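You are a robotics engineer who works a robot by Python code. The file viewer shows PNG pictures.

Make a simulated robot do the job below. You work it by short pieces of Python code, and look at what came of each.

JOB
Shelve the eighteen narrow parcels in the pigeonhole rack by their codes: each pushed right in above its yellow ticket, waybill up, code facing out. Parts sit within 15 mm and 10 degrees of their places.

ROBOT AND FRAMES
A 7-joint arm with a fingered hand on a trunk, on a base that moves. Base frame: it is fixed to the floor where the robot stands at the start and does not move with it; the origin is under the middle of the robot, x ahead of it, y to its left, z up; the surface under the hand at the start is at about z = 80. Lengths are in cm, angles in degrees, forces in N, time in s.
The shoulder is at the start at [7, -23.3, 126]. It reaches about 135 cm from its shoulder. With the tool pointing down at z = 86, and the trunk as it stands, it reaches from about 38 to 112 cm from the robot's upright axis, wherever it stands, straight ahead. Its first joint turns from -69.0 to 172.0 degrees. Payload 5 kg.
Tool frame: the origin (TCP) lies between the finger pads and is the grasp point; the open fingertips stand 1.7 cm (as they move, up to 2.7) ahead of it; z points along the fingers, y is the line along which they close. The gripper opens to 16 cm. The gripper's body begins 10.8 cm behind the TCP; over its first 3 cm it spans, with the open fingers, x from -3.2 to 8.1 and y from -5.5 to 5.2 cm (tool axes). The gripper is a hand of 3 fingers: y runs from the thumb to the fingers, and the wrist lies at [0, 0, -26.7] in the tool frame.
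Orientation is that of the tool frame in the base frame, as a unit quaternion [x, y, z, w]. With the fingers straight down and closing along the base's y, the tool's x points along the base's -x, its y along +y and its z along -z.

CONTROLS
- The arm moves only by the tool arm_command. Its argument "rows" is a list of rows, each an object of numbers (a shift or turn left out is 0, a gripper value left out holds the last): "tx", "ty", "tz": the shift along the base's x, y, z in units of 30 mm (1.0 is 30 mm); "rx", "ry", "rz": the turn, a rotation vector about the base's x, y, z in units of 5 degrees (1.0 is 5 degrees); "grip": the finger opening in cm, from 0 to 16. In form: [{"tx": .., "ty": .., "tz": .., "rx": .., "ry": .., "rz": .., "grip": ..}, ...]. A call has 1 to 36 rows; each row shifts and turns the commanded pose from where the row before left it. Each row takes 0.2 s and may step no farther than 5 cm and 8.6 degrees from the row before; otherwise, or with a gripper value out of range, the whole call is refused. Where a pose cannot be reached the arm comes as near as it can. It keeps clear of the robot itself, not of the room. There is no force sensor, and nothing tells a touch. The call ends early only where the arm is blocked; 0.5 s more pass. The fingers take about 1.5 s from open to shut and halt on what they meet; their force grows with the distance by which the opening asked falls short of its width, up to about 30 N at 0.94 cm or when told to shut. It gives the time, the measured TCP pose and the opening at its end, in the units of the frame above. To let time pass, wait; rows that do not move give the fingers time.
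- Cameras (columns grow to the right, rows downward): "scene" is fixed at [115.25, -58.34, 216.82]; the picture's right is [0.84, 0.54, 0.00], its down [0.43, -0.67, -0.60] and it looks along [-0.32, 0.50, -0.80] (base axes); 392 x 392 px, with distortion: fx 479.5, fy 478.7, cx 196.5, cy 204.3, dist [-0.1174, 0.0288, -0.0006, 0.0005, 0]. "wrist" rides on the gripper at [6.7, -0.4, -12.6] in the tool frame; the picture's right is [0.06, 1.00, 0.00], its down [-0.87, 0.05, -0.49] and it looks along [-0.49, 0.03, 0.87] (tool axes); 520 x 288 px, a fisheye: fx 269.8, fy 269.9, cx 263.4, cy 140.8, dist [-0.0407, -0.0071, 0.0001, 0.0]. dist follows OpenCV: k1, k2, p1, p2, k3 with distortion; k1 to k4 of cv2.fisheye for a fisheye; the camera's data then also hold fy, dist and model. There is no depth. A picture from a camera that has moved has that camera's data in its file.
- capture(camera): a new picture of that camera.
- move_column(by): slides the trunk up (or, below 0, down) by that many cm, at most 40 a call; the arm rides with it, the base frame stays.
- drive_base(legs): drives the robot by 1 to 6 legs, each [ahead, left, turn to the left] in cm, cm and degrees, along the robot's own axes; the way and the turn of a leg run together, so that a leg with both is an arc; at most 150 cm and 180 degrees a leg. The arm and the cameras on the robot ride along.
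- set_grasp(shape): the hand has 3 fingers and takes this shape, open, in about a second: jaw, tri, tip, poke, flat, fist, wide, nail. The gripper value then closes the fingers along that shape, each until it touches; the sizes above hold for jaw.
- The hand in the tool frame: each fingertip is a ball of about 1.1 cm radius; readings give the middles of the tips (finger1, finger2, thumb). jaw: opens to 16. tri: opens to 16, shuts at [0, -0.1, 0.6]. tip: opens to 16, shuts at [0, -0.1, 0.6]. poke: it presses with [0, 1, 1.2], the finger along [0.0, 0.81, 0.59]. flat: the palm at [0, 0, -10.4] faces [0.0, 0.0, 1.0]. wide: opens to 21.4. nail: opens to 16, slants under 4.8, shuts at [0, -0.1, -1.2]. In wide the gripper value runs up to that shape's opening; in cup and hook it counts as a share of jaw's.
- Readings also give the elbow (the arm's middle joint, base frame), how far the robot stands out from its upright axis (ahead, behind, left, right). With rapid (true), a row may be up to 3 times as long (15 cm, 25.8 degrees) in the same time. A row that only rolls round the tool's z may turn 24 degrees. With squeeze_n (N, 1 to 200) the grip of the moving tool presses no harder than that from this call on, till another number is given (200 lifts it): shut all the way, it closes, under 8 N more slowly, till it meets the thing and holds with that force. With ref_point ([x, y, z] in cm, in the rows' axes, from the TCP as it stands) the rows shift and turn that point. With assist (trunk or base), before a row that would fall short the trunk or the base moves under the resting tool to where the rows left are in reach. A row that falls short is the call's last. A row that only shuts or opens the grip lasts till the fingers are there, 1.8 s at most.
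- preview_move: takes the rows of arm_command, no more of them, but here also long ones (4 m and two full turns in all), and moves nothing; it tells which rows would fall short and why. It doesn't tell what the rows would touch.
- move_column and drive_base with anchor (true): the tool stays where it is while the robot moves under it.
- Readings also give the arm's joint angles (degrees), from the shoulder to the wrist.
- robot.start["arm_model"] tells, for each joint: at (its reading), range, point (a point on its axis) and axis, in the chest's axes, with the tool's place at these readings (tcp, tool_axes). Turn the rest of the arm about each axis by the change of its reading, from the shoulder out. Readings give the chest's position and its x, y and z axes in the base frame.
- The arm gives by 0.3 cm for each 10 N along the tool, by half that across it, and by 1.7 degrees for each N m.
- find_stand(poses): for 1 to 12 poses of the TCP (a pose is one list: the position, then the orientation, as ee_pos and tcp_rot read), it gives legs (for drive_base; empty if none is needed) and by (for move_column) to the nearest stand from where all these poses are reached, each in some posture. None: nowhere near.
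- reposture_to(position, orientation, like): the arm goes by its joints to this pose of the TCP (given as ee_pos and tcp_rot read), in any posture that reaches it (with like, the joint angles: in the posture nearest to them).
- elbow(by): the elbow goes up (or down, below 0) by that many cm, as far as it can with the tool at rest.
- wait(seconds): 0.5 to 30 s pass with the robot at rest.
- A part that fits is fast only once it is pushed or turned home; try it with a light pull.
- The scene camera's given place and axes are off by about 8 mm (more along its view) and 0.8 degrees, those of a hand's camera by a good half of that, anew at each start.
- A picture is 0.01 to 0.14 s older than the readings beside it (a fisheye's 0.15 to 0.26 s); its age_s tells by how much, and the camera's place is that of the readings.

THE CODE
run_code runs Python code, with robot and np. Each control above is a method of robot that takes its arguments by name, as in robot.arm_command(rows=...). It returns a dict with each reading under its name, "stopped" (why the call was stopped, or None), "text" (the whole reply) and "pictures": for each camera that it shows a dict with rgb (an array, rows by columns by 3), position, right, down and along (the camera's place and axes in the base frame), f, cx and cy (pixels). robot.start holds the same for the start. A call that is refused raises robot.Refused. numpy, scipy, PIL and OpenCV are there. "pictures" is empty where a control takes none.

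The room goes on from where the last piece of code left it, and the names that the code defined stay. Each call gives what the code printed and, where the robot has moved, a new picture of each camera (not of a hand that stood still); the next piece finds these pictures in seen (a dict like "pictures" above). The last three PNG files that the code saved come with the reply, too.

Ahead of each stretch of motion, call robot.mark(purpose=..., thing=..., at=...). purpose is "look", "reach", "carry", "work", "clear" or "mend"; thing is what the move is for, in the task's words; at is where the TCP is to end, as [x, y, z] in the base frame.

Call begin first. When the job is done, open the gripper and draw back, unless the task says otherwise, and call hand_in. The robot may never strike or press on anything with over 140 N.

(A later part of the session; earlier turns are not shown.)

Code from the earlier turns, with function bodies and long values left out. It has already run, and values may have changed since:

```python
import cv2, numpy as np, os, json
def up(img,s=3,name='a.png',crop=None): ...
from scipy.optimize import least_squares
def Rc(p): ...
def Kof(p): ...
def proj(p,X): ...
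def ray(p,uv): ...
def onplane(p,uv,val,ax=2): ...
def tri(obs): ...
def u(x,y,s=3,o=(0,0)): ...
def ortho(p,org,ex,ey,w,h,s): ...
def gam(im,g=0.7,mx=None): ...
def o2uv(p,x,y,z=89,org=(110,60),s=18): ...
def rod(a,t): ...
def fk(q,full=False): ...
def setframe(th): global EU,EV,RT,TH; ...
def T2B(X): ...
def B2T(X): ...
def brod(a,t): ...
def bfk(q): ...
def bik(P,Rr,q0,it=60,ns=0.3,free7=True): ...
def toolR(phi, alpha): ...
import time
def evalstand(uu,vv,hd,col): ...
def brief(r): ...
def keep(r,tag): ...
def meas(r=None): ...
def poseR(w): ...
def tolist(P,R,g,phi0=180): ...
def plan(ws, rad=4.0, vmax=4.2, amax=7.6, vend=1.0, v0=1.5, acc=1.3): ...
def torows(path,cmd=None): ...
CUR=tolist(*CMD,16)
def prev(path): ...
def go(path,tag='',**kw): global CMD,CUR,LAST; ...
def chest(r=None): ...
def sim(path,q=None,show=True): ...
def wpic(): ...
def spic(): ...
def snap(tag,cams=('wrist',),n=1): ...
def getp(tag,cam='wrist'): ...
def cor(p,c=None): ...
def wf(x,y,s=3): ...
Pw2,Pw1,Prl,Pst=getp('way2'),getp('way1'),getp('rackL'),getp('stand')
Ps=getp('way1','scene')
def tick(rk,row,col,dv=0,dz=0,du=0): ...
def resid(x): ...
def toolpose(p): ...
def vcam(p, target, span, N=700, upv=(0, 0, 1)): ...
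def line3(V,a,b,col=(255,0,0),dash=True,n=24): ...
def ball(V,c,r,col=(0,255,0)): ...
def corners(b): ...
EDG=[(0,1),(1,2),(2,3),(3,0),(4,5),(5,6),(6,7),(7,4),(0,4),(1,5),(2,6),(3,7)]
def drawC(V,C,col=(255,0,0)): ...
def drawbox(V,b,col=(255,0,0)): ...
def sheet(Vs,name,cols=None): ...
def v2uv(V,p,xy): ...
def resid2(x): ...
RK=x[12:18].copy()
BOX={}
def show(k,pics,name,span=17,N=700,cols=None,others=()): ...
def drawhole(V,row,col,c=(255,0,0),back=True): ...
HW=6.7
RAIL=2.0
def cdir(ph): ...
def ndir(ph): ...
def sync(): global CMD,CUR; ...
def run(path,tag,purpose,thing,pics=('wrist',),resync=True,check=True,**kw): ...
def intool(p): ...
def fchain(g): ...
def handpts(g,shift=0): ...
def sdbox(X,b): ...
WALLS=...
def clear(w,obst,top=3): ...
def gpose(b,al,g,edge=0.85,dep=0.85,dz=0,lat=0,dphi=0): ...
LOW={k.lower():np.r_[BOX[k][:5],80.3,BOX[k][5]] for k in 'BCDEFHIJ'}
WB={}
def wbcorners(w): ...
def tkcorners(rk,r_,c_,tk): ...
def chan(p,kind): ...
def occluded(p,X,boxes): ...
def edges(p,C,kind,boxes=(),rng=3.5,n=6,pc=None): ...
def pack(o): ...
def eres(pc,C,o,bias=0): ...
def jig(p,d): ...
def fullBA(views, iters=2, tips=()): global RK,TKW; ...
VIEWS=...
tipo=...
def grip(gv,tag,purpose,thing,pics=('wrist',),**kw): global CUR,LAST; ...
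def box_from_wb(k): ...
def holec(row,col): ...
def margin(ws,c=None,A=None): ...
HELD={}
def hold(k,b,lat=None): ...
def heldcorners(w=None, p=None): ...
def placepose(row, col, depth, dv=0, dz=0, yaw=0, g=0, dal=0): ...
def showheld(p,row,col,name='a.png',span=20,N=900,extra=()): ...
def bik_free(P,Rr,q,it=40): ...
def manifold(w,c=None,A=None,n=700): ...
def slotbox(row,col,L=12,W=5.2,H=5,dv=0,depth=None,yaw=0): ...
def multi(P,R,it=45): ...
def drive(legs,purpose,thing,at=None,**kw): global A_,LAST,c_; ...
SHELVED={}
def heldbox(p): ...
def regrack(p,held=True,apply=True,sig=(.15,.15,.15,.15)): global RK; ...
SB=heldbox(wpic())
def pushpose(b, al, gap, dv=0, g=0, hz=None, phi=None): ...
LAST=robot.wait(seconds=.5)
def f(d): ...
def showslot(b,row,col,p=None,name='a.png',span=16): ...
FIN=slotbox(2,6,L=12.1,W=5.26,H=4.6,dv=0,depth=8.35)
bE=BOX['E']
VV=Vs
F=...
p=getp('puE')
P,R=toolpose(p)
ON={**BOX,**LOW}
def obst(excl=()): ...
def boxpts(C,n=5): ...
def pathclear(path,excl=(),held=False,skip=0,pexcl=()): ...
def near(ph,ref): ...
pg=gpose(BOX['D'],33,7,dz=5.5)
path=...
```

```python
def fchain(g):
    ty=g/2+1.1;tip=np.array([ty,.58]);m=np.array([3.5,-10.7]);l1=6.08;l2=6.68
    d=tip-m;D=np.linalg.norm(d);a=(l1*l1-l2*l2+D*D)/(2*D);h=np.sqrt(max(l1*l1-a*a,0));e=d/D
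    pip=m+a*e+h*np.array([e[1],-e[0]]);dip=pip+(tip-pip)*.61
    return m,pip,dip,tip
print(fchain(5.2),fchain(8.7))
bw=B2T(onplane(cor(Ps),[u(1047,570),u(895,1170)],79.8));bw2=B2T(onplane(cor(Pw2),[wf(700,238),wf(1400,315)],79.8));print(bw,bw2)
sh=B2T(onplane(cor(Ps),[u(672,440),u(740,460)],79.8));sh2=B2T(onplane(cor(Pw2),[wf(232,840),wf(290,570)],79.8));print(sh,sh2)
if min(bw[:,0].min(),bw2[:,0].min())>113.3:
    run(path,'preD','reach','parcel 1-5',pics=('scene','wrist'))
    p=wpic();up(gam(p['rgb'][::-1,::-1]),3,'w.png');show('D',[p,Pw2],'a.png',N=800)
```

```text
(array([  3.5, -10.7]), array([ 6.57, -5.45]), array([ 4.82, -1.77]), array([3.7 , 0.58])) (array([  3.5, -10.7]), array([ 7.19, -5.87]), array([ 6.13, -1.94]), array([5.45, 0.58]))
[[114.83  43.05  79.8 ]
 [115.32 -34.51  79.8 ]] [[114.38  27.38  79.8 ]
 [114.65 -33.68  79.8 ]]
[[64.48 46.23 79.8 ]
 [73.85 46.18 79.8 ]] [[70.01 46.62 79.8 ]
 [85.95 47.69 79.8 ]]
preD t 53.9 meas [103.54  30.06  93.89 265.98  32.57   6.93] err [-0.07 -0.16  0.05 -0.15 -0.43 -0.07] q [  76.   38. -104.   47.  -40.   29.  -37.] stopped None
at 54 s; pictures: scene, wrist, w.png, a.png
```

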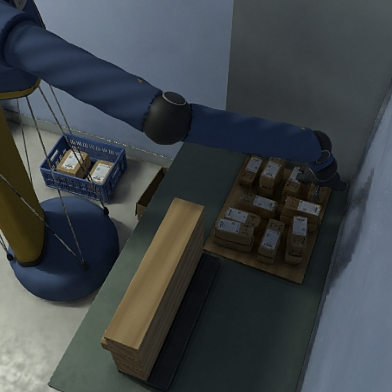

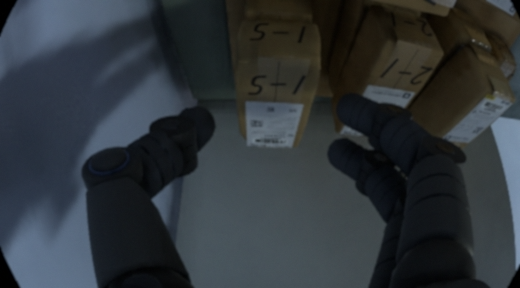

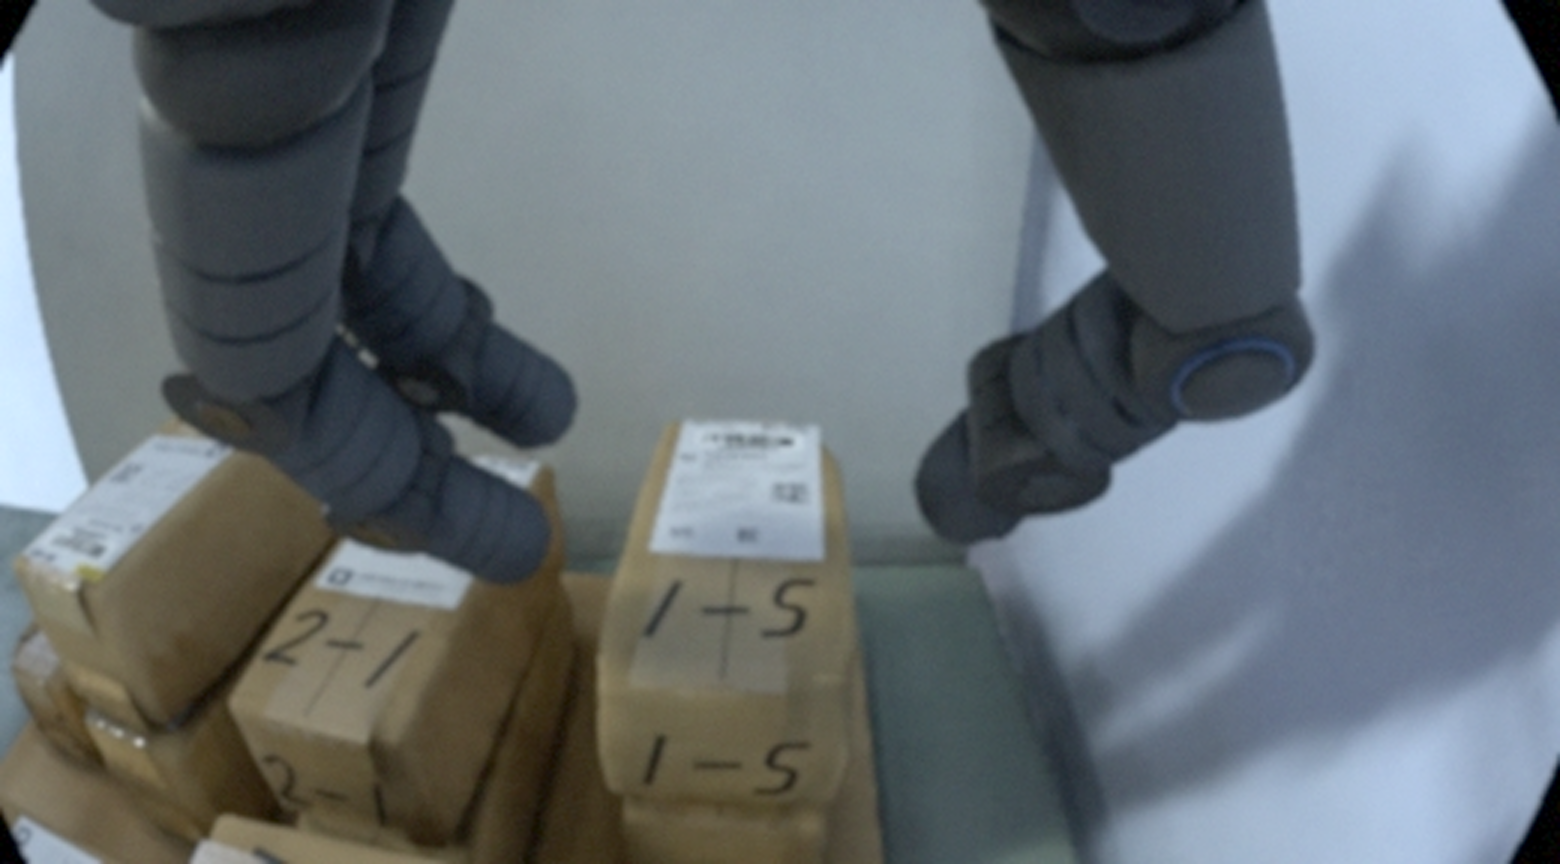

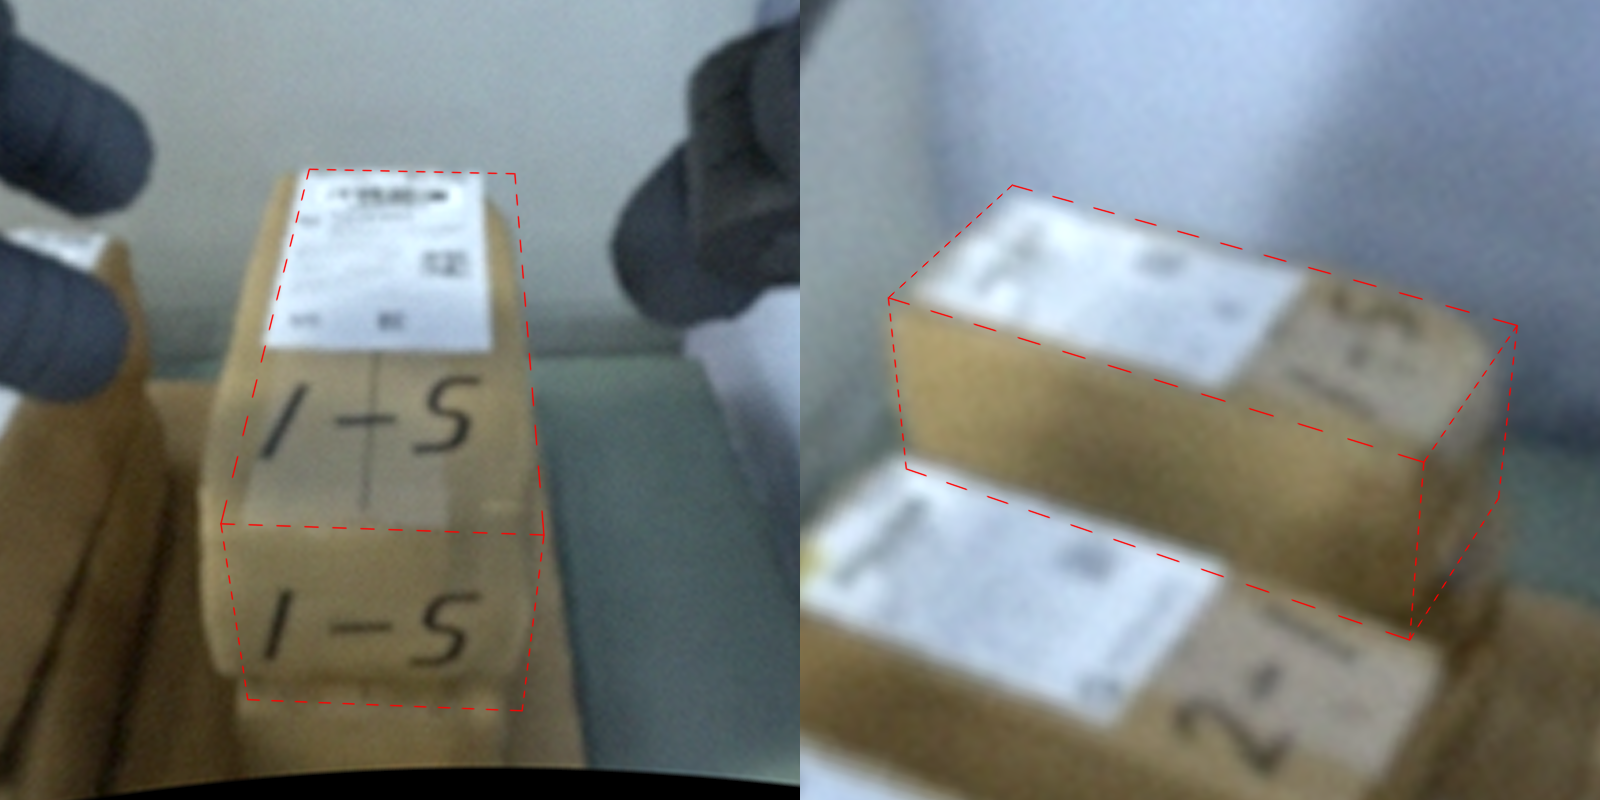

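```python
WALLS['wall'][0]=119.7;WALLS['shelf'][1]=51.2
nb=dict(ON)
VIEWS+= [(getp('preD'),'DCB',nb,False),(getp('piE'),'',{'held':heldbox(getp('piE'))},True),(getp('outE'),'',dict(SHELVED),True)]
fullBA(VIEWS,2,tipo)
for k in 'ABCDFGHIJ': box_from_wb(k)
show('D',[getp('preD'),Pw2],'a.png',N=800);
```

```text
wrist [-0.63  0.01 -0.62  0.05 -0.1  -0.13] [0.08 0.07 0.11 0.08 0.07 0.06] rack [ 65.44 -25.88  83.81   0.43   7.3    7.98   4.39   1.89] [0.11 0.08 0.09] bias [0.15 0.12 0.03] med 0.26 1516
wrist [-0.65  0.04 -0.65 -0.02 -0.09 -0.16] [0.07 0.06 0.1  0.08 0.07 0.06] rack [ 65.45 -25.91  83.78   0.38   7.3    8.     4.32   1.82] [0.11 0.07 0.08] bias [0.27 0.38 0.1 ] med 0.23 1523
scene [ 0.01 -0.36  0.5  -0.01 -0.29  0.65]
[[-0.02  0.03  0.02 -0.05  0.01 -0.04]
 [ 0.02 -0.03  0.01  0.04 -0.01 -0.01]
 [ 0.03  0.03  0.04 -0.01  0.05 -0.01]
 [-0.02 -0.02  0.13  0.02 -0.01 -0.01]
 [ 0.06  0.04 -0.05 -0.01  0.03 -0.01]
 [-0.   -0.   -0.11 -0.04 -0.04  0.05]
 [-0.    0.    0.    0.   -0.01  0.01]
 [ 0.02 -0.02 -0.06  0.03  0.02 -0.  ]
 [ 0.01 -0.    0.   -0.04 -0.01  0.01]
 [-0.02  0.02 -0.02  0.02 -0.07  0.02]]
A [ 78.94  37.24  84.86 -93.09   6.96   4.24]
B [86.23 31.4  91.29 84.77  7.4   4.25]
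C [ 95.4   34.76  89.01 -95.38   7.1    4.33]
D [103.96  36.49  89.53 -93.84   7.02   4.19]
E [ 87.68  20.75  90.55 176.88   7.16   4.24]
F [102.44  21.21  90.09 180.62   7.01   4.25]
G [80.38 12.56 85.84 -1.    7.02  4.23]
H [80.05  4.58 90.01  5.21  7.04  4.26]
I [93.86  5.18 89.05 86.74  7.15  4.42]
J [101.37  12.26  91.05 -79.31   7.06   4.34]
at 54 s; pictures: a.png
```

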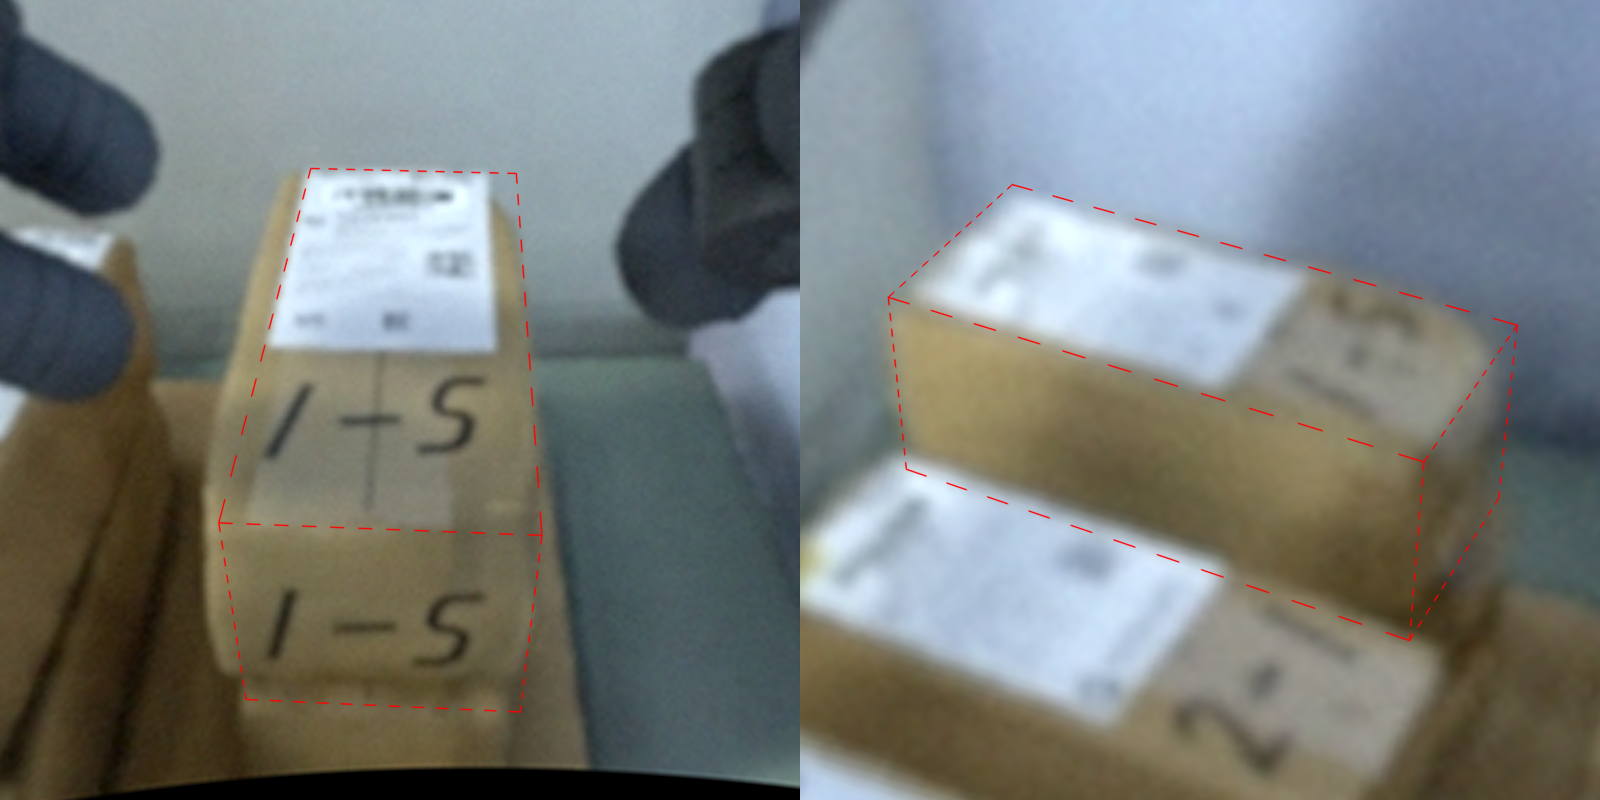

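```python
p=getp('preD')
for k in 'DCB':
    for rg in (3.5,6):
        o=edges(p,wbcorners(WB[k]),'wb',[b for kk,b in nb.items() if kk!=k],rng=rg)
        if o: o=pack(o);print(k,rg,o[0],eres(cor(p),wbcorners(WB[k]),o).round(1))
        else: print(k,rg,'none')
Vs=[]
for k in 'DCB':
    V=vcam(p,wbcorners(WB[k]).mean(0),12,520);C=wbcorners(WB[k])
    for i in range(4): line3(V,C[i],C[(i+1)%4])
    Vs.append(V)
sheet(Vs,'a.png')
```

```text
D 3.5 [0 0 0 0 0 0 2 2 2 2 2 2 3 3 3 3 3 3] [ 0.8  0.8  0.7  0.5  0.3  0.5 -0.9 -1.6 -1.3 -0.4 -0.6 -1.4  3.4  3.3  3.2  3.1  2.9  2.8]
D 6 [0 0 0 0 0 0 1 1 1 1 1 1 2 2 2 2 2 2 3 3 3 3 3 3] [ 0.8  0.8  0.7  0.5  0.3  0.5 -4.6 -4.7 -4.7 -4.8 -4.8 -4.7 -0.9 -1.6 -1.3 -0.4  5.7 -1.4  3.4  3.3  3.2  3.1  2.9  2.8]
C 3.5 [0 0 0 0 0 0] [0.7 0.7 0.5 0.5 0.4 0.3]
C 6 [0 0 0 0 0 0 1] [ 0.7  0.7  0.5  0.5  0.4  0.3 -5.4]
B 3.5 [1 1 1 1 1 2 2 2 2 3 3 3 3 3] [ 0.8  0.8  0.9  0.8  1.2 -2.8  2.8  0.1  1.9 -0.8 -0.2 -0.8 -1.1 -0.7]
B 6 [1 1 1 1 1 2 2 2 3 3 3 3 3] [ 0.8  0.8  0.9  0.8  1.2 -2.8  2.8  1.9 -0.8 -0.2 -0.8 -1.1 -0.7]
at 54 s; pictures: a.png
```

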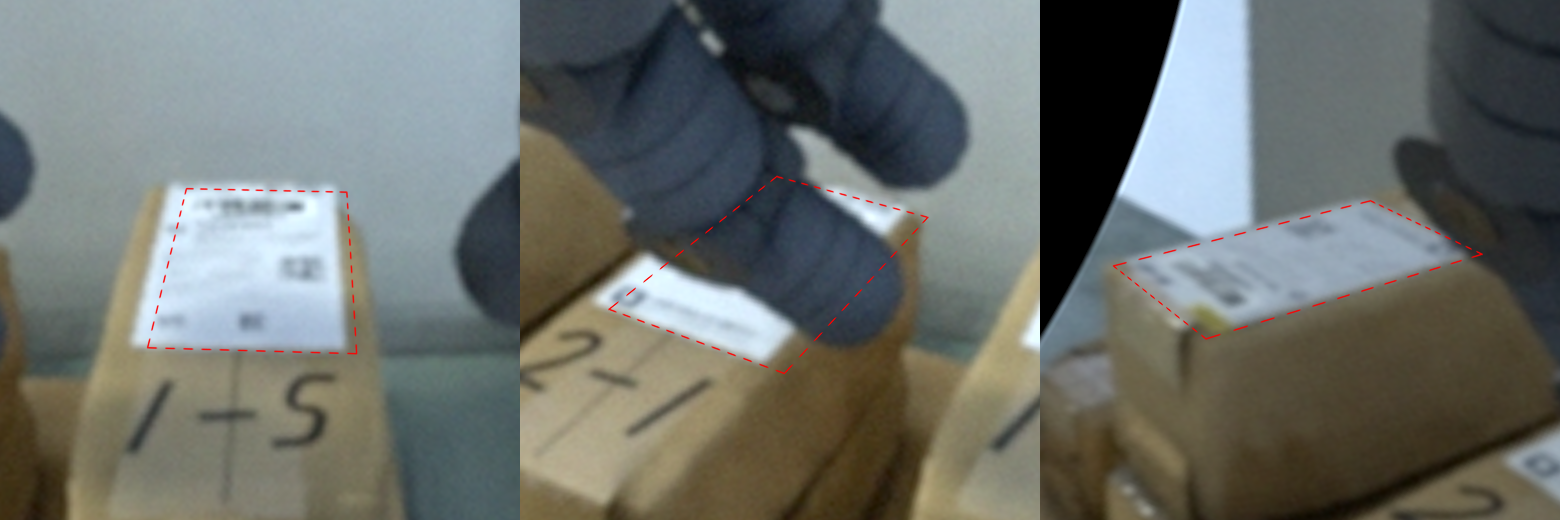

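```python
import inspect
_edges=edges
def edges(p,C,kind,boxes=(),rng=3.5,n=6,pc=None):
    return _edges(p,C,kind,boxes,5.5 if (p['tag'].startswith('pre') and kind=='wb' and rng==3.5) else rng,n,pc)
_ls=least_squares
def least_squares(f,x0,**kw):
    if kw.get('max_nfev')==8: kw['max_nfev']=25;kw['x_scale']='jac'
    return _ls(f,x0,**kw)
t0=time.time();fullBA(VIEWS,2,tipo[3:]*6+tipo[:3]);print(time.time()-t0)
for k in 'ABCDFGHIJ': box_from_wb(k)
o=pack(edges(p,wbcorners(WB['D']),'wb'));print(eres(cor(p),wbcorners(WB['D']),o).round(1))
show('D',[getp('preD'),Pw2],'a.png',N=800);
```

```text
wrist [-0.78  0.12 -0.79 -0.08 -0.1  -0.18] [0.04 0.03 0.07 0.07 0.07 0.05] rack [ 65.38 -26.05  83.88   0.36   7.31   8.01   4.31   1.81] [0.08 0.05 0.06] bias [0.36 0.45 0.16] med 0.22 1567
wrist [-0.78  0.12 -0.8  -0.09 -0.09 -0.17] [0.04 0.03 0.07 0.07 0.07 0.05] rack [ 65.37 -26.05  83.88   0.36   7.31   8.01   4.31   1.81] [0.08 0.05 0.06] bias [0.35 0.46 0.16] med 0.22 1561
scene [ 0.26 -0.32  0.64 -0.05 -0.14  0.57]
[[-0.01  0.03  0.   -0.02 -0.01 -0.04]
 [ 0.02 -0.01  0.01  0.05  0.01 -0.  ]
 [ 0.01  0.05  0.04 -0.04  0.07 -0.02]
 [-0.08 -0.04  0.09  0.02 -0.05 -0.02]
 [ 0.03  0.03 -0.03 -0.02  0.06 -0.  ]
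 [-0.01 -0.02 -0.05 -0.05 -0.04  0.05]
 [-0.    0.   -0.   -0.    0.   -0.  ]
 [ 0.   -0.03 -0.04  0.03  0.   -0.04]
 [ 0.03 -0.01  0.02 -0.04  0.01  0.03]
 [-0.02  0.01 -0.01  0.03 -0.06  0.02]]
A [ 78.77  37.05  85.07 -93.27   6.92   4.2 ]
B [86.13 31.28 91.35 84.79  7.37  4.23]
C [ 95.14  34.54  89.23 -94.5    7.02   4.28]
D [103.74  36.29  89.7  -92.86   6.94   4.23]
E [ 87.5   20.61  90.72 176.91   7.1    4.21]
F [102.22  21.07  90.22 180.8    6.88   4.21]
G [80.21 12.44 86.02 -0.6   6.97  4.2 ]
H [79.9   4.47 90.18  6.49  6.98  4.22]
I [93.68  5.09 89.22 88.06  7.07  4.35]
J [101.16  12.14  91.2  -78.77   6.98   4.26]
28.3043155670166
[ 0.4  0.6  0.6  0.5  0.3  0.7 -0.4 -0.3 -0.3 -0.4 -0.5 -0.3 -0.5 -1.3 -1.7 -1.4 -0.1 -0.6 -0.7 -0.7 -0.8 -0.9 -0.9]
at 54 s; pictures: a.png
```

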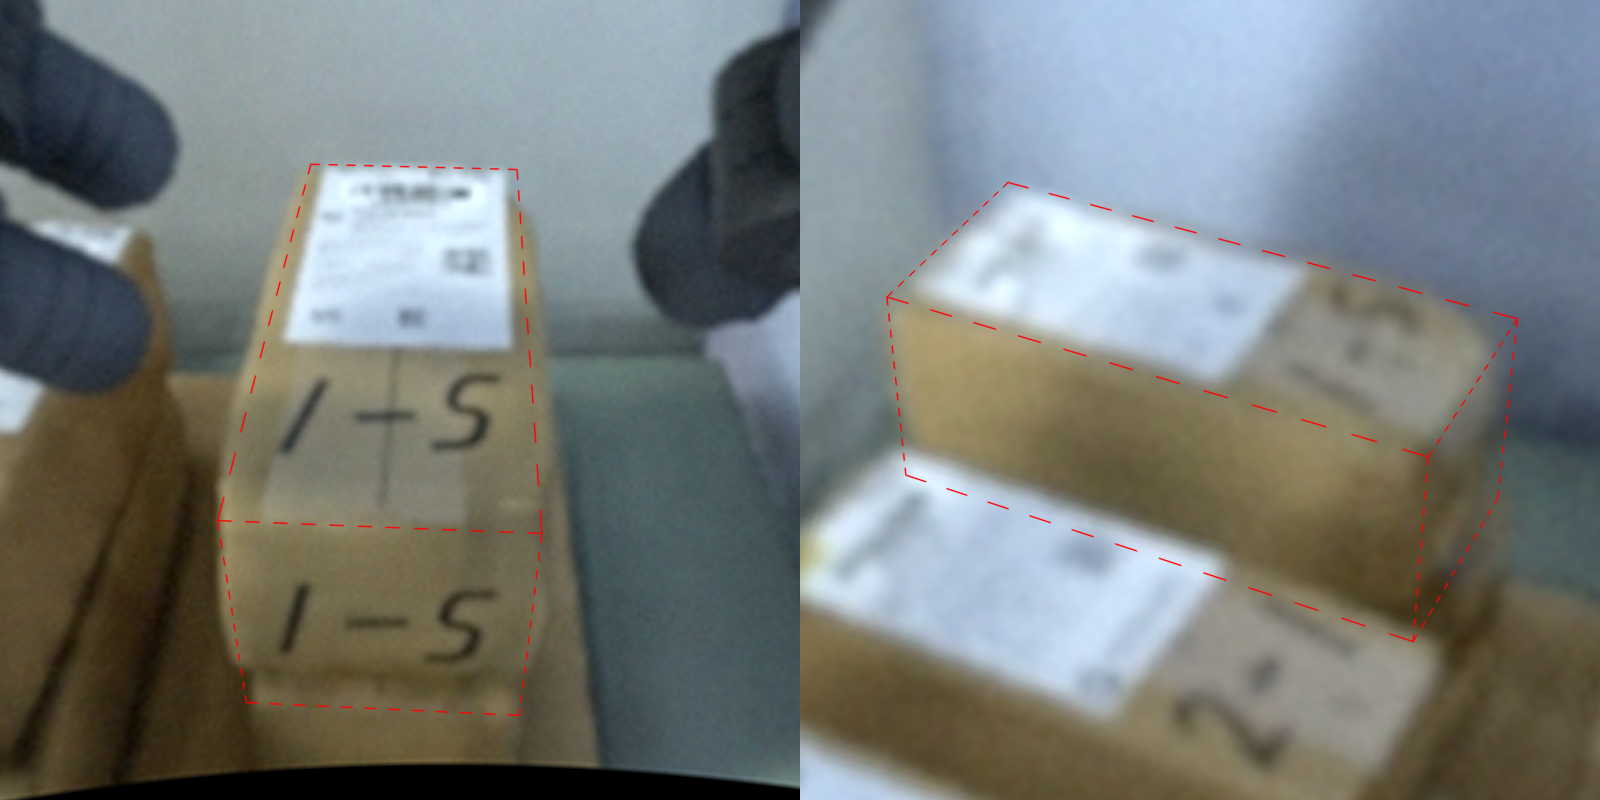

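```python
def orthobox(p,b,kind,s=70):
    pc=cor(p);c=RT@cdir(b[2]);n=RT@ndir(b[2]);Z=np.array([0,0,1.]);e=T2B([b[0],b[1],b[6]])+c*b[3]/2
    if kind=='face':
        im=gam(ortho(pc,e-n*4+Z*1,n,-Z,8,8,s),.8)
        for i in range(0,15):
            y=int((1+i*.5)*s);cv2.line(im,(0,y),(18 if i%2 else 34,y),(255,255,0),1);cv2.line(im,(8*s-(18 if i%2 else 34),y),(8*s,y),(255,255,0),1)
            if i%2==0: cv2.putText(im,str(i//2),(36,y+4),0,.45,(255,255,0),1)
        pts=[(4-b[4]/2,1),(4+b[4]/2,1),(4+b[4]/2,1+b[6]-b[5]),(4-b[4]/2,1+b[6]-b[5])]
    else:
        s=s*8//16;im=gam(ortho(pc,e-n*4-c*14,n,c,8,16,s),.8);pts=[(4-b[4]/2,14-b[3]),(4+b[4]/2,14-b[3]),(4+b[4]/2,14),(4-b[4]/2,14)]
    pts=np.array(pts)*s
    for i in range(4):
        L_=np.linspace(pts[i],pts[(i+1)%4],24)
        for j in range(0,23,2): cv2.line(im,tuple(L_[j].round().astype(int)),tuple(L_[j+1].round().astype(int)),(255,0,0),1)
    return im
def grasp(k,al,thing,gopen=6.6,via=None,sq=20,**kw):
    b=ON[k];b[2]=near(b[2],CUR[3]);g=gpose(b,al,gopen,**kw);mid=g.copy();mid[2]+=2.8
    path=plan([CUR]+(via or [mid])+[g],rad=1.5,vmax=2,vend=.45,v0=1,acc=.6)
    if via is None: path[:,5]=gopen
    if pathclear(path,pexcl=(k,))<-.05 and not kw.get('force'): print('WARNING tight')
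    sh=g.copy();sh[5]=0;path=np.vstack([path,g,sh])
    r=run(path,'h'+k,'reach',thing,squeeze_n=sq);print(r['fingertips'])
    hold(k,b);ON.pop(k);CUR[5]=0
    return r['opening']
def tohole(row,col,dv=0,dz=.4,yaw=0,lift=7.5,mids=None,altr=24,vmax=4.7):
    pre=placepose(row,col,-1.3,dv,dz,yaw);pre[3]=near(pre[3],180)
    a=CUR.copy();a[2]+=lift;zt=max(a[2]+.5,95)
    back=pre.copy();back[0]-=1.2
    mids=mids if mids is not None else [[64,17,zt,195,altr,0]]
    zz=min(pre[2]+2,95) if row<3 else 97
    ws=[CUR,a]+mids+[[52.6,7,(zz+zt)/2,181,altr-2,0]]+([[52.6,-12,zz,180,altr+3,0]] if col>=4 else [])+[back,pre]
    path=plan(ws,rad=[3.5]+[8]*(len(ws)-4)+[1.5],vmax=vmax,amax=8.2);path[:,5]=0
    return path
ON['D'][5]=85.45;LOW['d'][6]=85.45;ON['D'][4]=5.2
for k in LOW: LOW[k][5]=80.6
WALLS['board'][6]=80.7
op=grasp('D',33,'parcel 1-5')
if 4.6<op<5.8:
    path=tohole(1,5,0,.6,mids=[[72,19,96.5,205,26,0]]);print(len(path))
    if pathclear(path[2:],held=True,pexcl=('d',))>.5:
        run(path,'piD','carry','parcel 1-5',pics=('scene','wrist'));print(LAST['fingertips'])
        p=wpic();regrack(p);hb=heldbox(p);hb[3:5]-=.4
        showheld(p,1,5,'a.png',span=24);sheet([orthobox(p,hb,'face'),orthobox(getp('hD'),BOX['D'],'face')],'b.png')
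```

```text
clearance [('C', (-0.42, 'rear')), ('D', (0.69, 'rear'))]
WARNING tight
hD t 56.2 meas [103.36  29.84  88.51 267.25  33.06   5.26] err [-0.07 -0.13 -0.03  0.11  0.06  5.26] q [  73.   34. -105.   39.  -38.   33.  -40.] stopped None
[[1.49, 3.7, 0.54], [-1.52, 3.78, 0.64], [-0.03, -3.7, 0.46]]
{'k': 'D', 'al': np.float64(33.06257783090568), 'ax': np.float64(4.353421033489919), 'lat': 0.0, 'dz': np.float64(-3.0600000000000023), 'L': np.float64(12.0), 'W': 5.31, 'H': np.float64(4.250153800861241), 'pitch': 0.0, 'dphi': 0.0} lat before 0.06696914982858038
26
clearance [('B', (0.93, 'parcel')), ('C', (1.04, 'rear')), ('rack', (1.32, 'parcel')), ('F', (2.96, 'parcel')), ('2-6', (3.53, 'parcel'))]
piD t 62.4 meas [ 53.71 -36.95  88.46 180.48  33.17   5.22] err [-0.08  0.13 -0.08  0.12  0.11  5.22] q [  36.  101. -115.  117.   22.  -30.   13.] stopped None
[[1.49, 3.7, 0.54], [-1.52, 3.78, 0.64], [-0.03, -3.66, 0.42]]
rack shift [0.   0.07 0.05 0.06 0.38] sd [0.07 0.02 0.02 0.13] n 4 med 0.28 -> [ 65.37 -25.98  83.93   0.42]
at 62 s; pictures: scene, wrist, a.png, b.png
```

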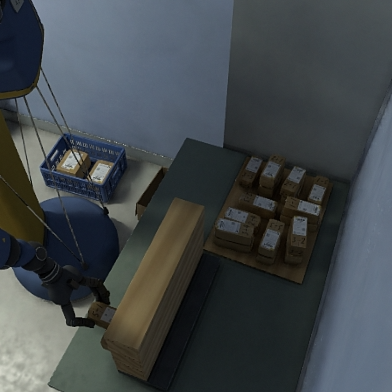

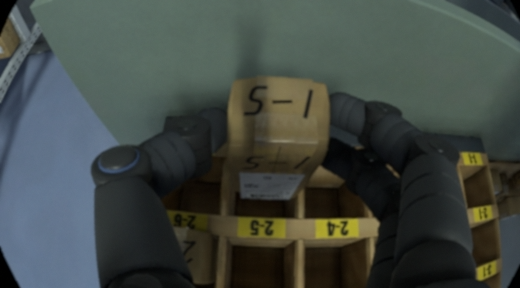

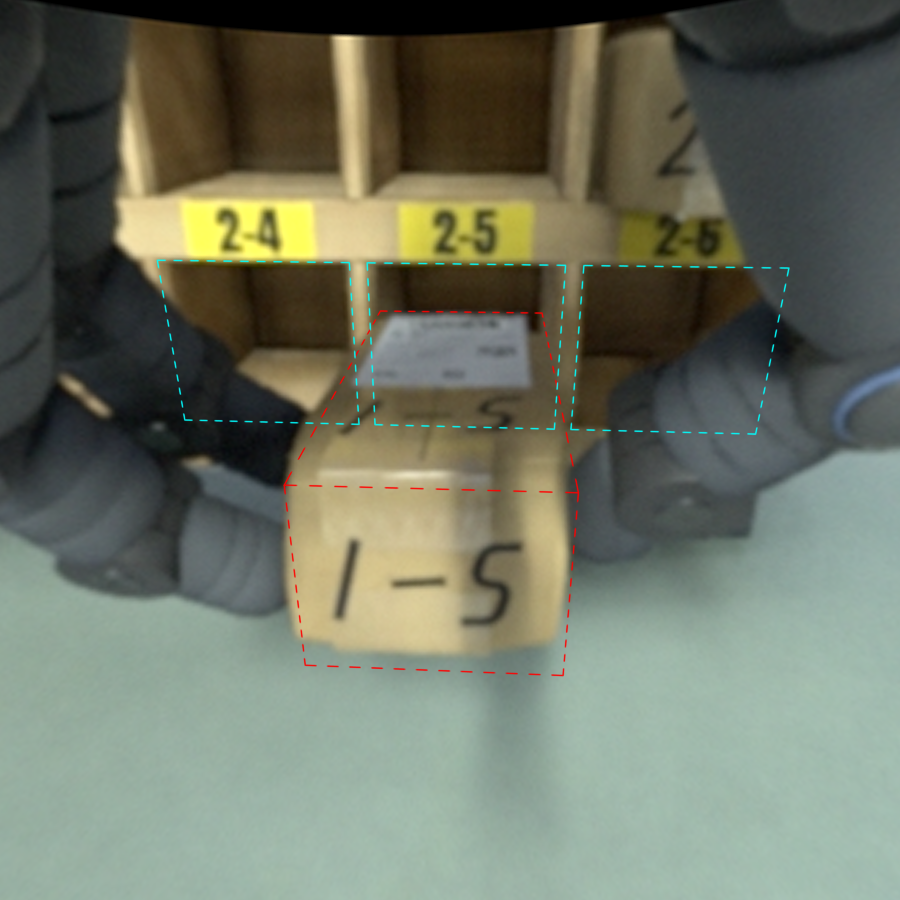

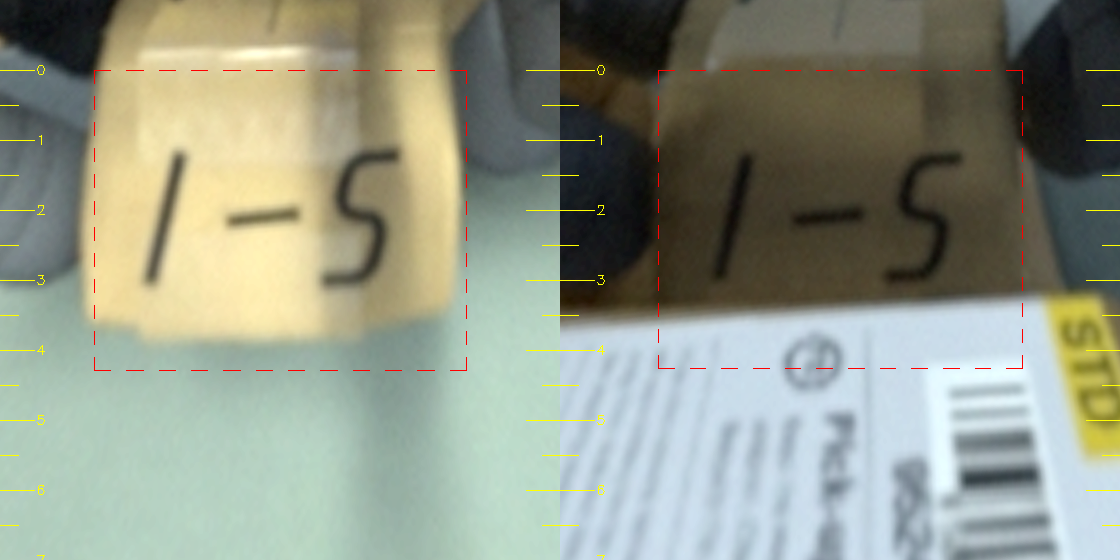

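```python
b=BOX['D'];V=show('D',[getp('preD')],None,N=800)[0]
def faceuv(p,b,xy,s=70):
    c=RT@cdir(b[2]);n=RT@ndir(b[2]);Z=np.array([0,0,1.]);e=T2B([b[0],b[1],b[6]])+c*b[3]/2
    return proj(cor(p),e+n*(xy[0]/s-4)-Z*(xy[1]/s-1))[0]
X,e=tri([(V,np.array([378,622.])),(cor(getp('hD')),faceuv(getp('hD'),b,(268,217)))]);d=B2T(X)-[b[0],b[1],b[6]];print(d@cdir(b[2]),d[2],e)
def topview(p,b,s=45,dz=0):
    pc=cor(p);c=RT@cdir(b[2]);n=RT@ndir(b[2]);e=T2B([b[0],b[1],b[6]+dz])
    im=gam(ortho(pc,e-n*4-c*8,n,c,8,16,s),.8)
    pts=np.array([(4-b[4]/2,8-b[3]/2),(4+b[4]/2,8-b[3]/2),(4+b[4]/2,8+b[3]/2),(4-b[4]/2,8+b[3]/2)])*s
    for i in range(4):
        L_=np.linspace(pts[i],pts[(i+1)%4],24)
        for j in range(0,23,3): cv2.line(im,tuple(L_[j].round().astype(int)),tuple(L_[j+1].round().astype(int)),(255,0,0),1)
    for i in range(1,32): cv2.line(im,(0,int(i*s/2)),(10 if i%2 else 20,int(i*s/2)),(255,255,0),1)
    return im
sheet([topview(p,b) for p in (Pw2,Pst,Ps,getp('preD'))],'a.png')
sheet([topview(Pw2,BOX[k],40) for k in 'ABCFG']+[topview(Ps,BOX[k],40) for k in 'ABCFG'],'b.png',5)
```

```text
6.023410966520928 -2.071695145383373 [array([-4.1,  0.4]), array([-1.3,  0.1])]
at 62 s; pictures: a.png, b.png
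```

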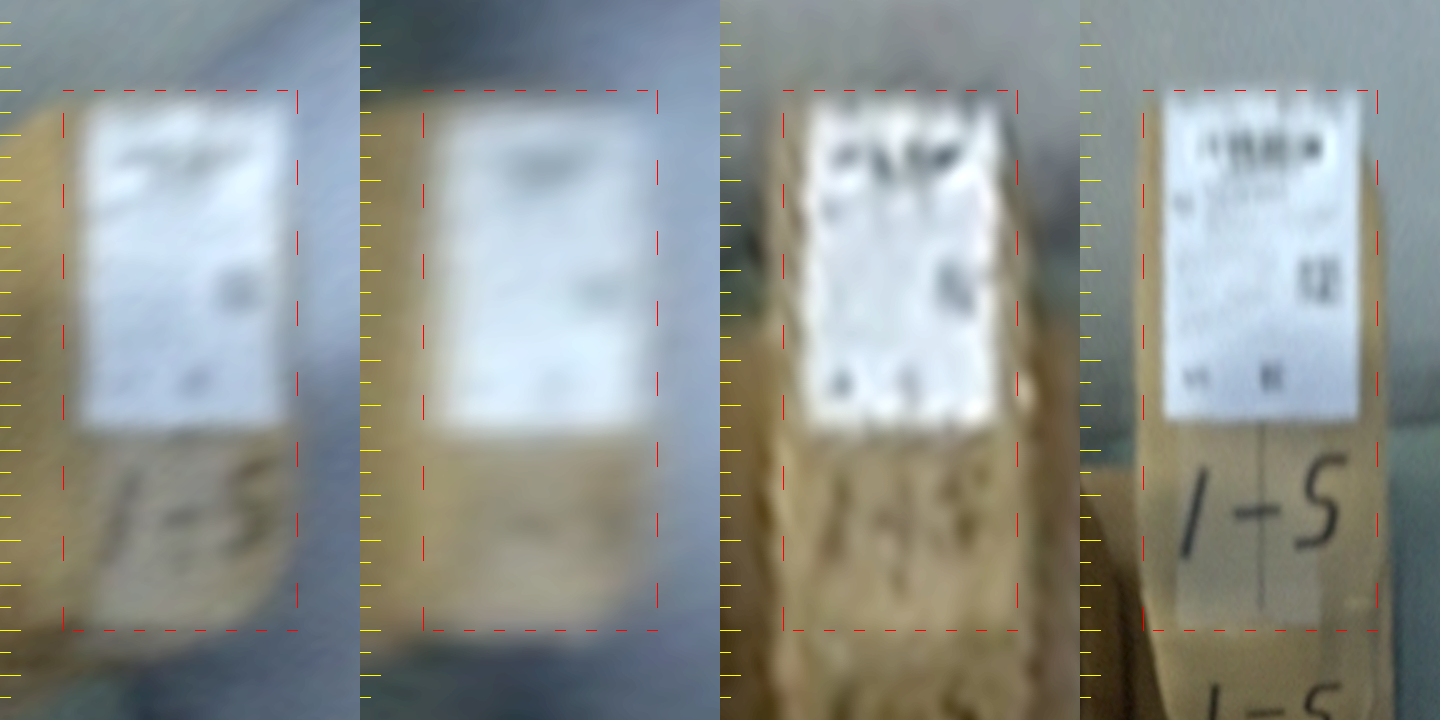

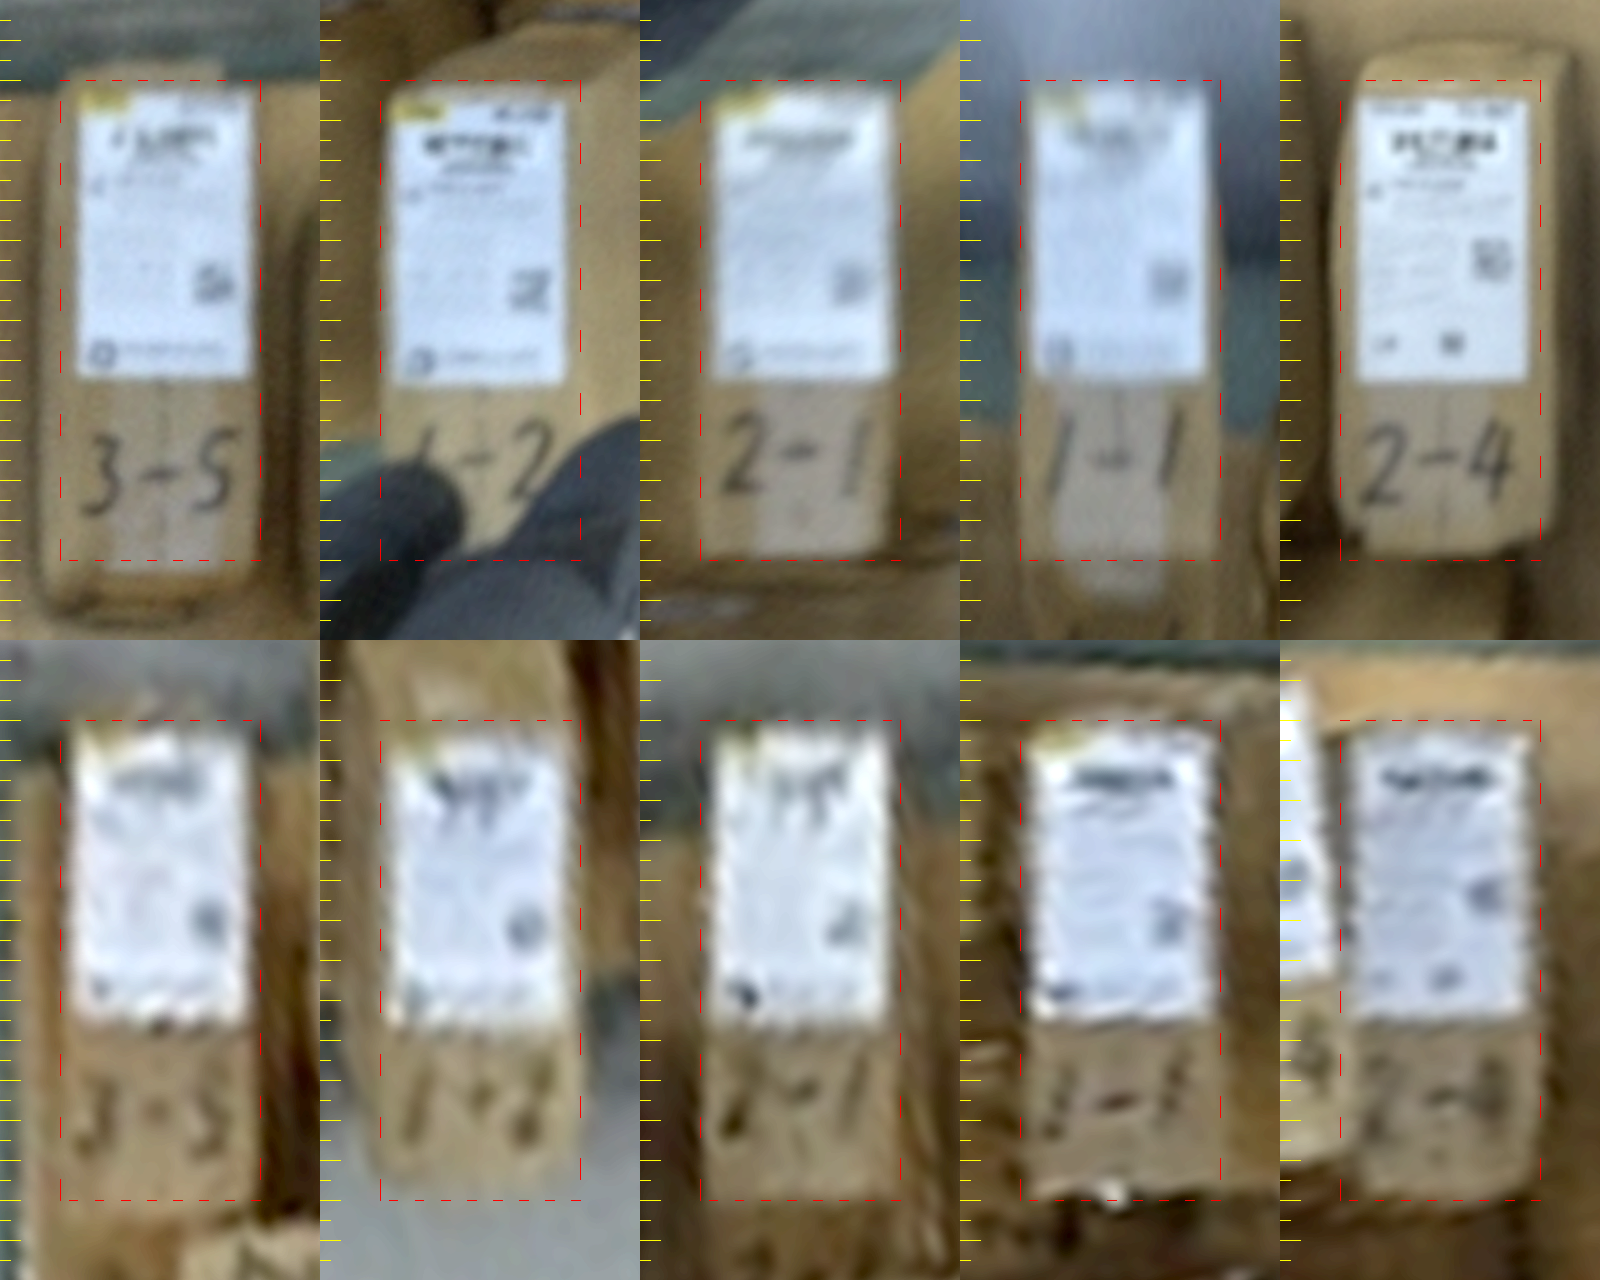

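```python
def setheld(L=None,H=None,dend=0,dtop=0):
    # dend: code end lies this much farther out; L: new length
    h=HELD;end=h['ax']-h['L']/2-dend;top=h['dz']+h['H']+dtop
    if L: h['L']=L
    if H: h['H']=H
    h['ax']=end+h['L']/2;h['dz']=top-h['H']
def holeclear(C,row,col):
    # least gaps of the parcel's part inside the hole: left,right,floor,ceiling
    X=B2T(boxpts(C,40));a=np.radians(RK[3]);d=X-holec(row,col);du=d[:,0]*np.cos(a)+d[:,1]*np.sin(a);dv=-d[:,0]*np.sin(a)+d[:,1]*np.cos(a);m=du>0
    if not m.any(): return np.full(4,9.)
    return np.array([HW/2-dv[m].max(),HW/2+dv[m].min(),d[m,2].min(),RK[5]-RAIL-d[m,2].max()])
def insert(row,col,thing,depth=7.0,dv=0,yaw=0,dz=.08,dzin=None,dvin=None,dal=0,dry=False,tol=-.05):
    dzin=min(.55,(RK[5]-RAIL-HELD['H'])/2) if dzin is None else dzin
    dvin=np.clip(dv-np.tan(np.radians(-yaw))*depth,-.3,.3) if dvin is None else dvin
    a=placepose(row,col,-.5,dvin,dzin,yaw*.5);m=placepose(row,col,depth*.55,(dvin+dv)/2,dzin,yaw*.9,dal=dal*.5);b=placepose(row,col,depth-.8,dv,max(dz,dzin*.7),yaw,dal=dal);c=placepose(row,col,depth,dv,dz,yaw,dal=dal)
    for w in (a,m,b,c): w[3]=near(w[3],CUR[3])
    path=plan([CUR,a,m,b,c],rad=.5,vmax=1.7,vend=.45,v0=.8,acc=.55);path[:,5]=0
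    hc=np.array([holeclear(heldcorners(w),row,col) for w in path]).min(0);print('hole gaps L,R,floor,ceil',hc)
    cl=pathclear(path,held=True,pexcl=('rack',));print('open',clear(np.r_[c[:5],HELD['W']+.45],obst(),4))
    if dry: return path
    if cl<tol or hc.min()<-.02: raise RuntimeError('too tight')
    run(path,'in'+HELD['k'],'carry',thing,resync=False,pics=('wrist',))
    e=tolist(*meas(),0,CUR[3])[:5]-CUR[:5]
    if np.abs(e[:3]).max()>.35: raise RuntimeError('insertion deviates')
def release_push(row,col,thing,dvf=0,gop=.6,shift=0,over=.12,sweep=0,off=0):
    global SB,FIN
    sb=heldbox(wpic());sb[3:5]-=.4;fl=holec(row,col)[2];sb[5]=fl;sb[6]=fl+HELD['H'];sb[2]=near(sb[2],180);SB=sb
    go_=HELD['W']+gop;al=HELD['al'];w0=CUR.copy();w0[5]=go_
    w1=w0.copy();w1[:3]+=-ndir(w0[3])*shift
    pp=pushpose(sb,CUR[4],.75,g=go_,dv=off,phi=CUR[3])
    tip=RT.T@poseR(w1)@np.array([-1.5,1.1+go_/2,.6])+w1[:3];e=np.array([sb[0],sb[1],0])+cdir(sb[2])*sb[3]/2
    back=(e-tip)[:2]@cdir(w0[3])[:2]+1.1+.75
    a=w1.copy();a[:3]+=cdir(w0[3])*back
    p1=plan([w1,a,pp],rad=.8,vmax=1.8,vend=.7,v0=.8,acc=.6)
    FIN=slotbox(row,col,HELD['L'],HELD['W'],HELD['H'],dvf)
    pe=pushpose(FIN,CUR[4],-over,g=go_,dv=off,phi=CUR[3])
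    p2=plan([pp,pe],vmax=1.0,vend=.25,v0=.6,acc=.35)
    ob={**obst(),'own':sb};print('back',min(clear(w,ob,1)[0] for w in np.vstack([w1,p1])),'push',min(clear(w,obst(),1)[0] for w in p2))
    run(np.vstack([w0 if shift==0 else w1,w1,p1]),'rel'+HELD['k'],'clear',thing,resync=False,pics=('wrist',))
    run(p2,'pu'+HELD['k'],'work',thing,resync=False,pics=('wrist',))
    short=CUR[0]-B2T(meas()[0])[0];print('short by',round(short,2))
    SHELVED[f'{row}-{col}']=FIN
    Vs=[]
    for t,b in (('in',None),('rel',sb),('pu',FIN)):
        p=getp(t+HELD['k']);C=heldcorners(p=p) if b is None else corners(b);V=vcam(p,C[[0,1,4,5]].mean(0),13,560);drawC(V,C);drawhole(V,row,col,(0,255,255),False);Vs.append(V)
    sheet(Vs,'a.png');return short
setheld(L=11.9,H=4.05)
insert(1,5,'parcel 1-5')
release_push(1,5,'parcel 1-5')
```

```text
hole gaps L,R,floor,ceil [0.69 0.69 0.08 1.41]
clearance [('rack', (0.59, 'front')), ('2-6', (1.04, 'thumb')), ('table', (5.21, 'parcel'))]
open [(0.59, 'rack', 'front'), (1.04, '2-6', 'thumb'), (1.83, 'rack', 'thumb'), (3.11, 'rack', 'rear')]
inD t 64.3 meas [ 62.43 -36.99  87.85 180.51  33.18   5.25] err [ 0.23 -0.02 -0.02  0.09  0.12  5.25] q [  40.  100. -108.  112.   10.  -27.   19.] stopped None
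back (0.28, 'own', 'thumb') push (3.5, 'rack', 'front')
relD t 67.2 meas [ 57.44 -41.04  86.61 180.34  33.05   5.92] err [ 0.06  0.04 -0.03 -0.08 -0.01  0.01] q [  35.  100. -113.  111.   19.  -25.   16.] stopped None
puD t 68.1 meas [ 59.31 -40.95  86.48 180.42  32.79   5.92] err [-0.01  0.09 -0.16 -0.01 -0.28  0.01] q [  36.  100. -111.  110.   17.  -24.   17.] stopped None
short by 0.01
at 68 s; pictures: scene, wrist, a.png
```

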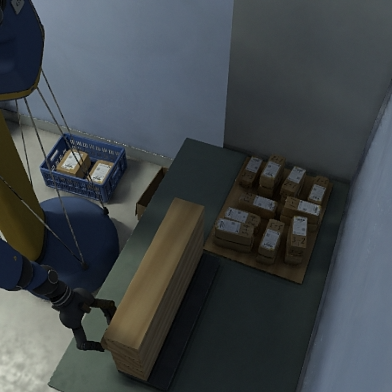

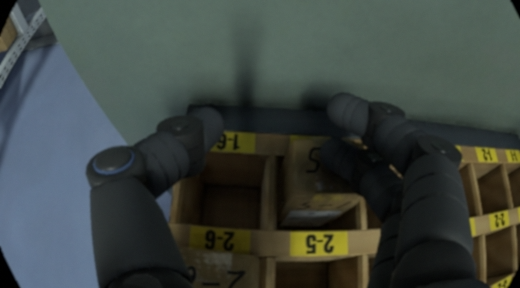

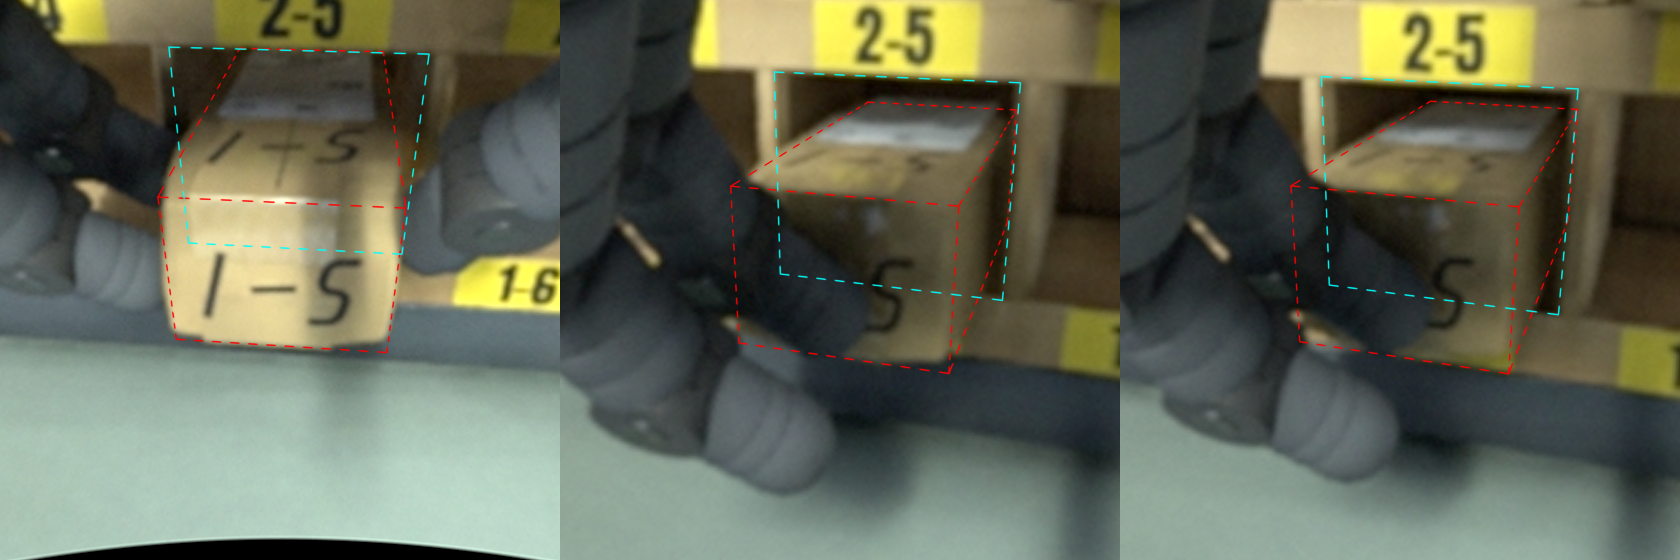

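```python
def press(d,thing,dv=0):
    a=CUR.copy();a[:3]-=cdir(180+RK[3])*d;a[1]+=dv
    run(np.array([(a+CUR)/2,a]) if d>.25 else a[None],'pu'+HELD['k'],'work',thing,resync=False,pics=('wrist',))
    e=tolist(*meas(),0,CUR[3])-CUR;print('short by',round(-e[0],2),'yaw give',round(e[3],2));return e
press(.35,'parcel 1-5')
```

```text
puD t 68.9 meas [ 59.35 -40.96  86.51 181.04  32.82   5.86] err [-0.32  0.08 -0.13  0.61 -0.24 -0.05] q [  36.  100. -111.  109.   16.  -24.   17.] stopped None
short by 0.32 yaw give 0.61
at 69 s; pictures: scene, wrist
```

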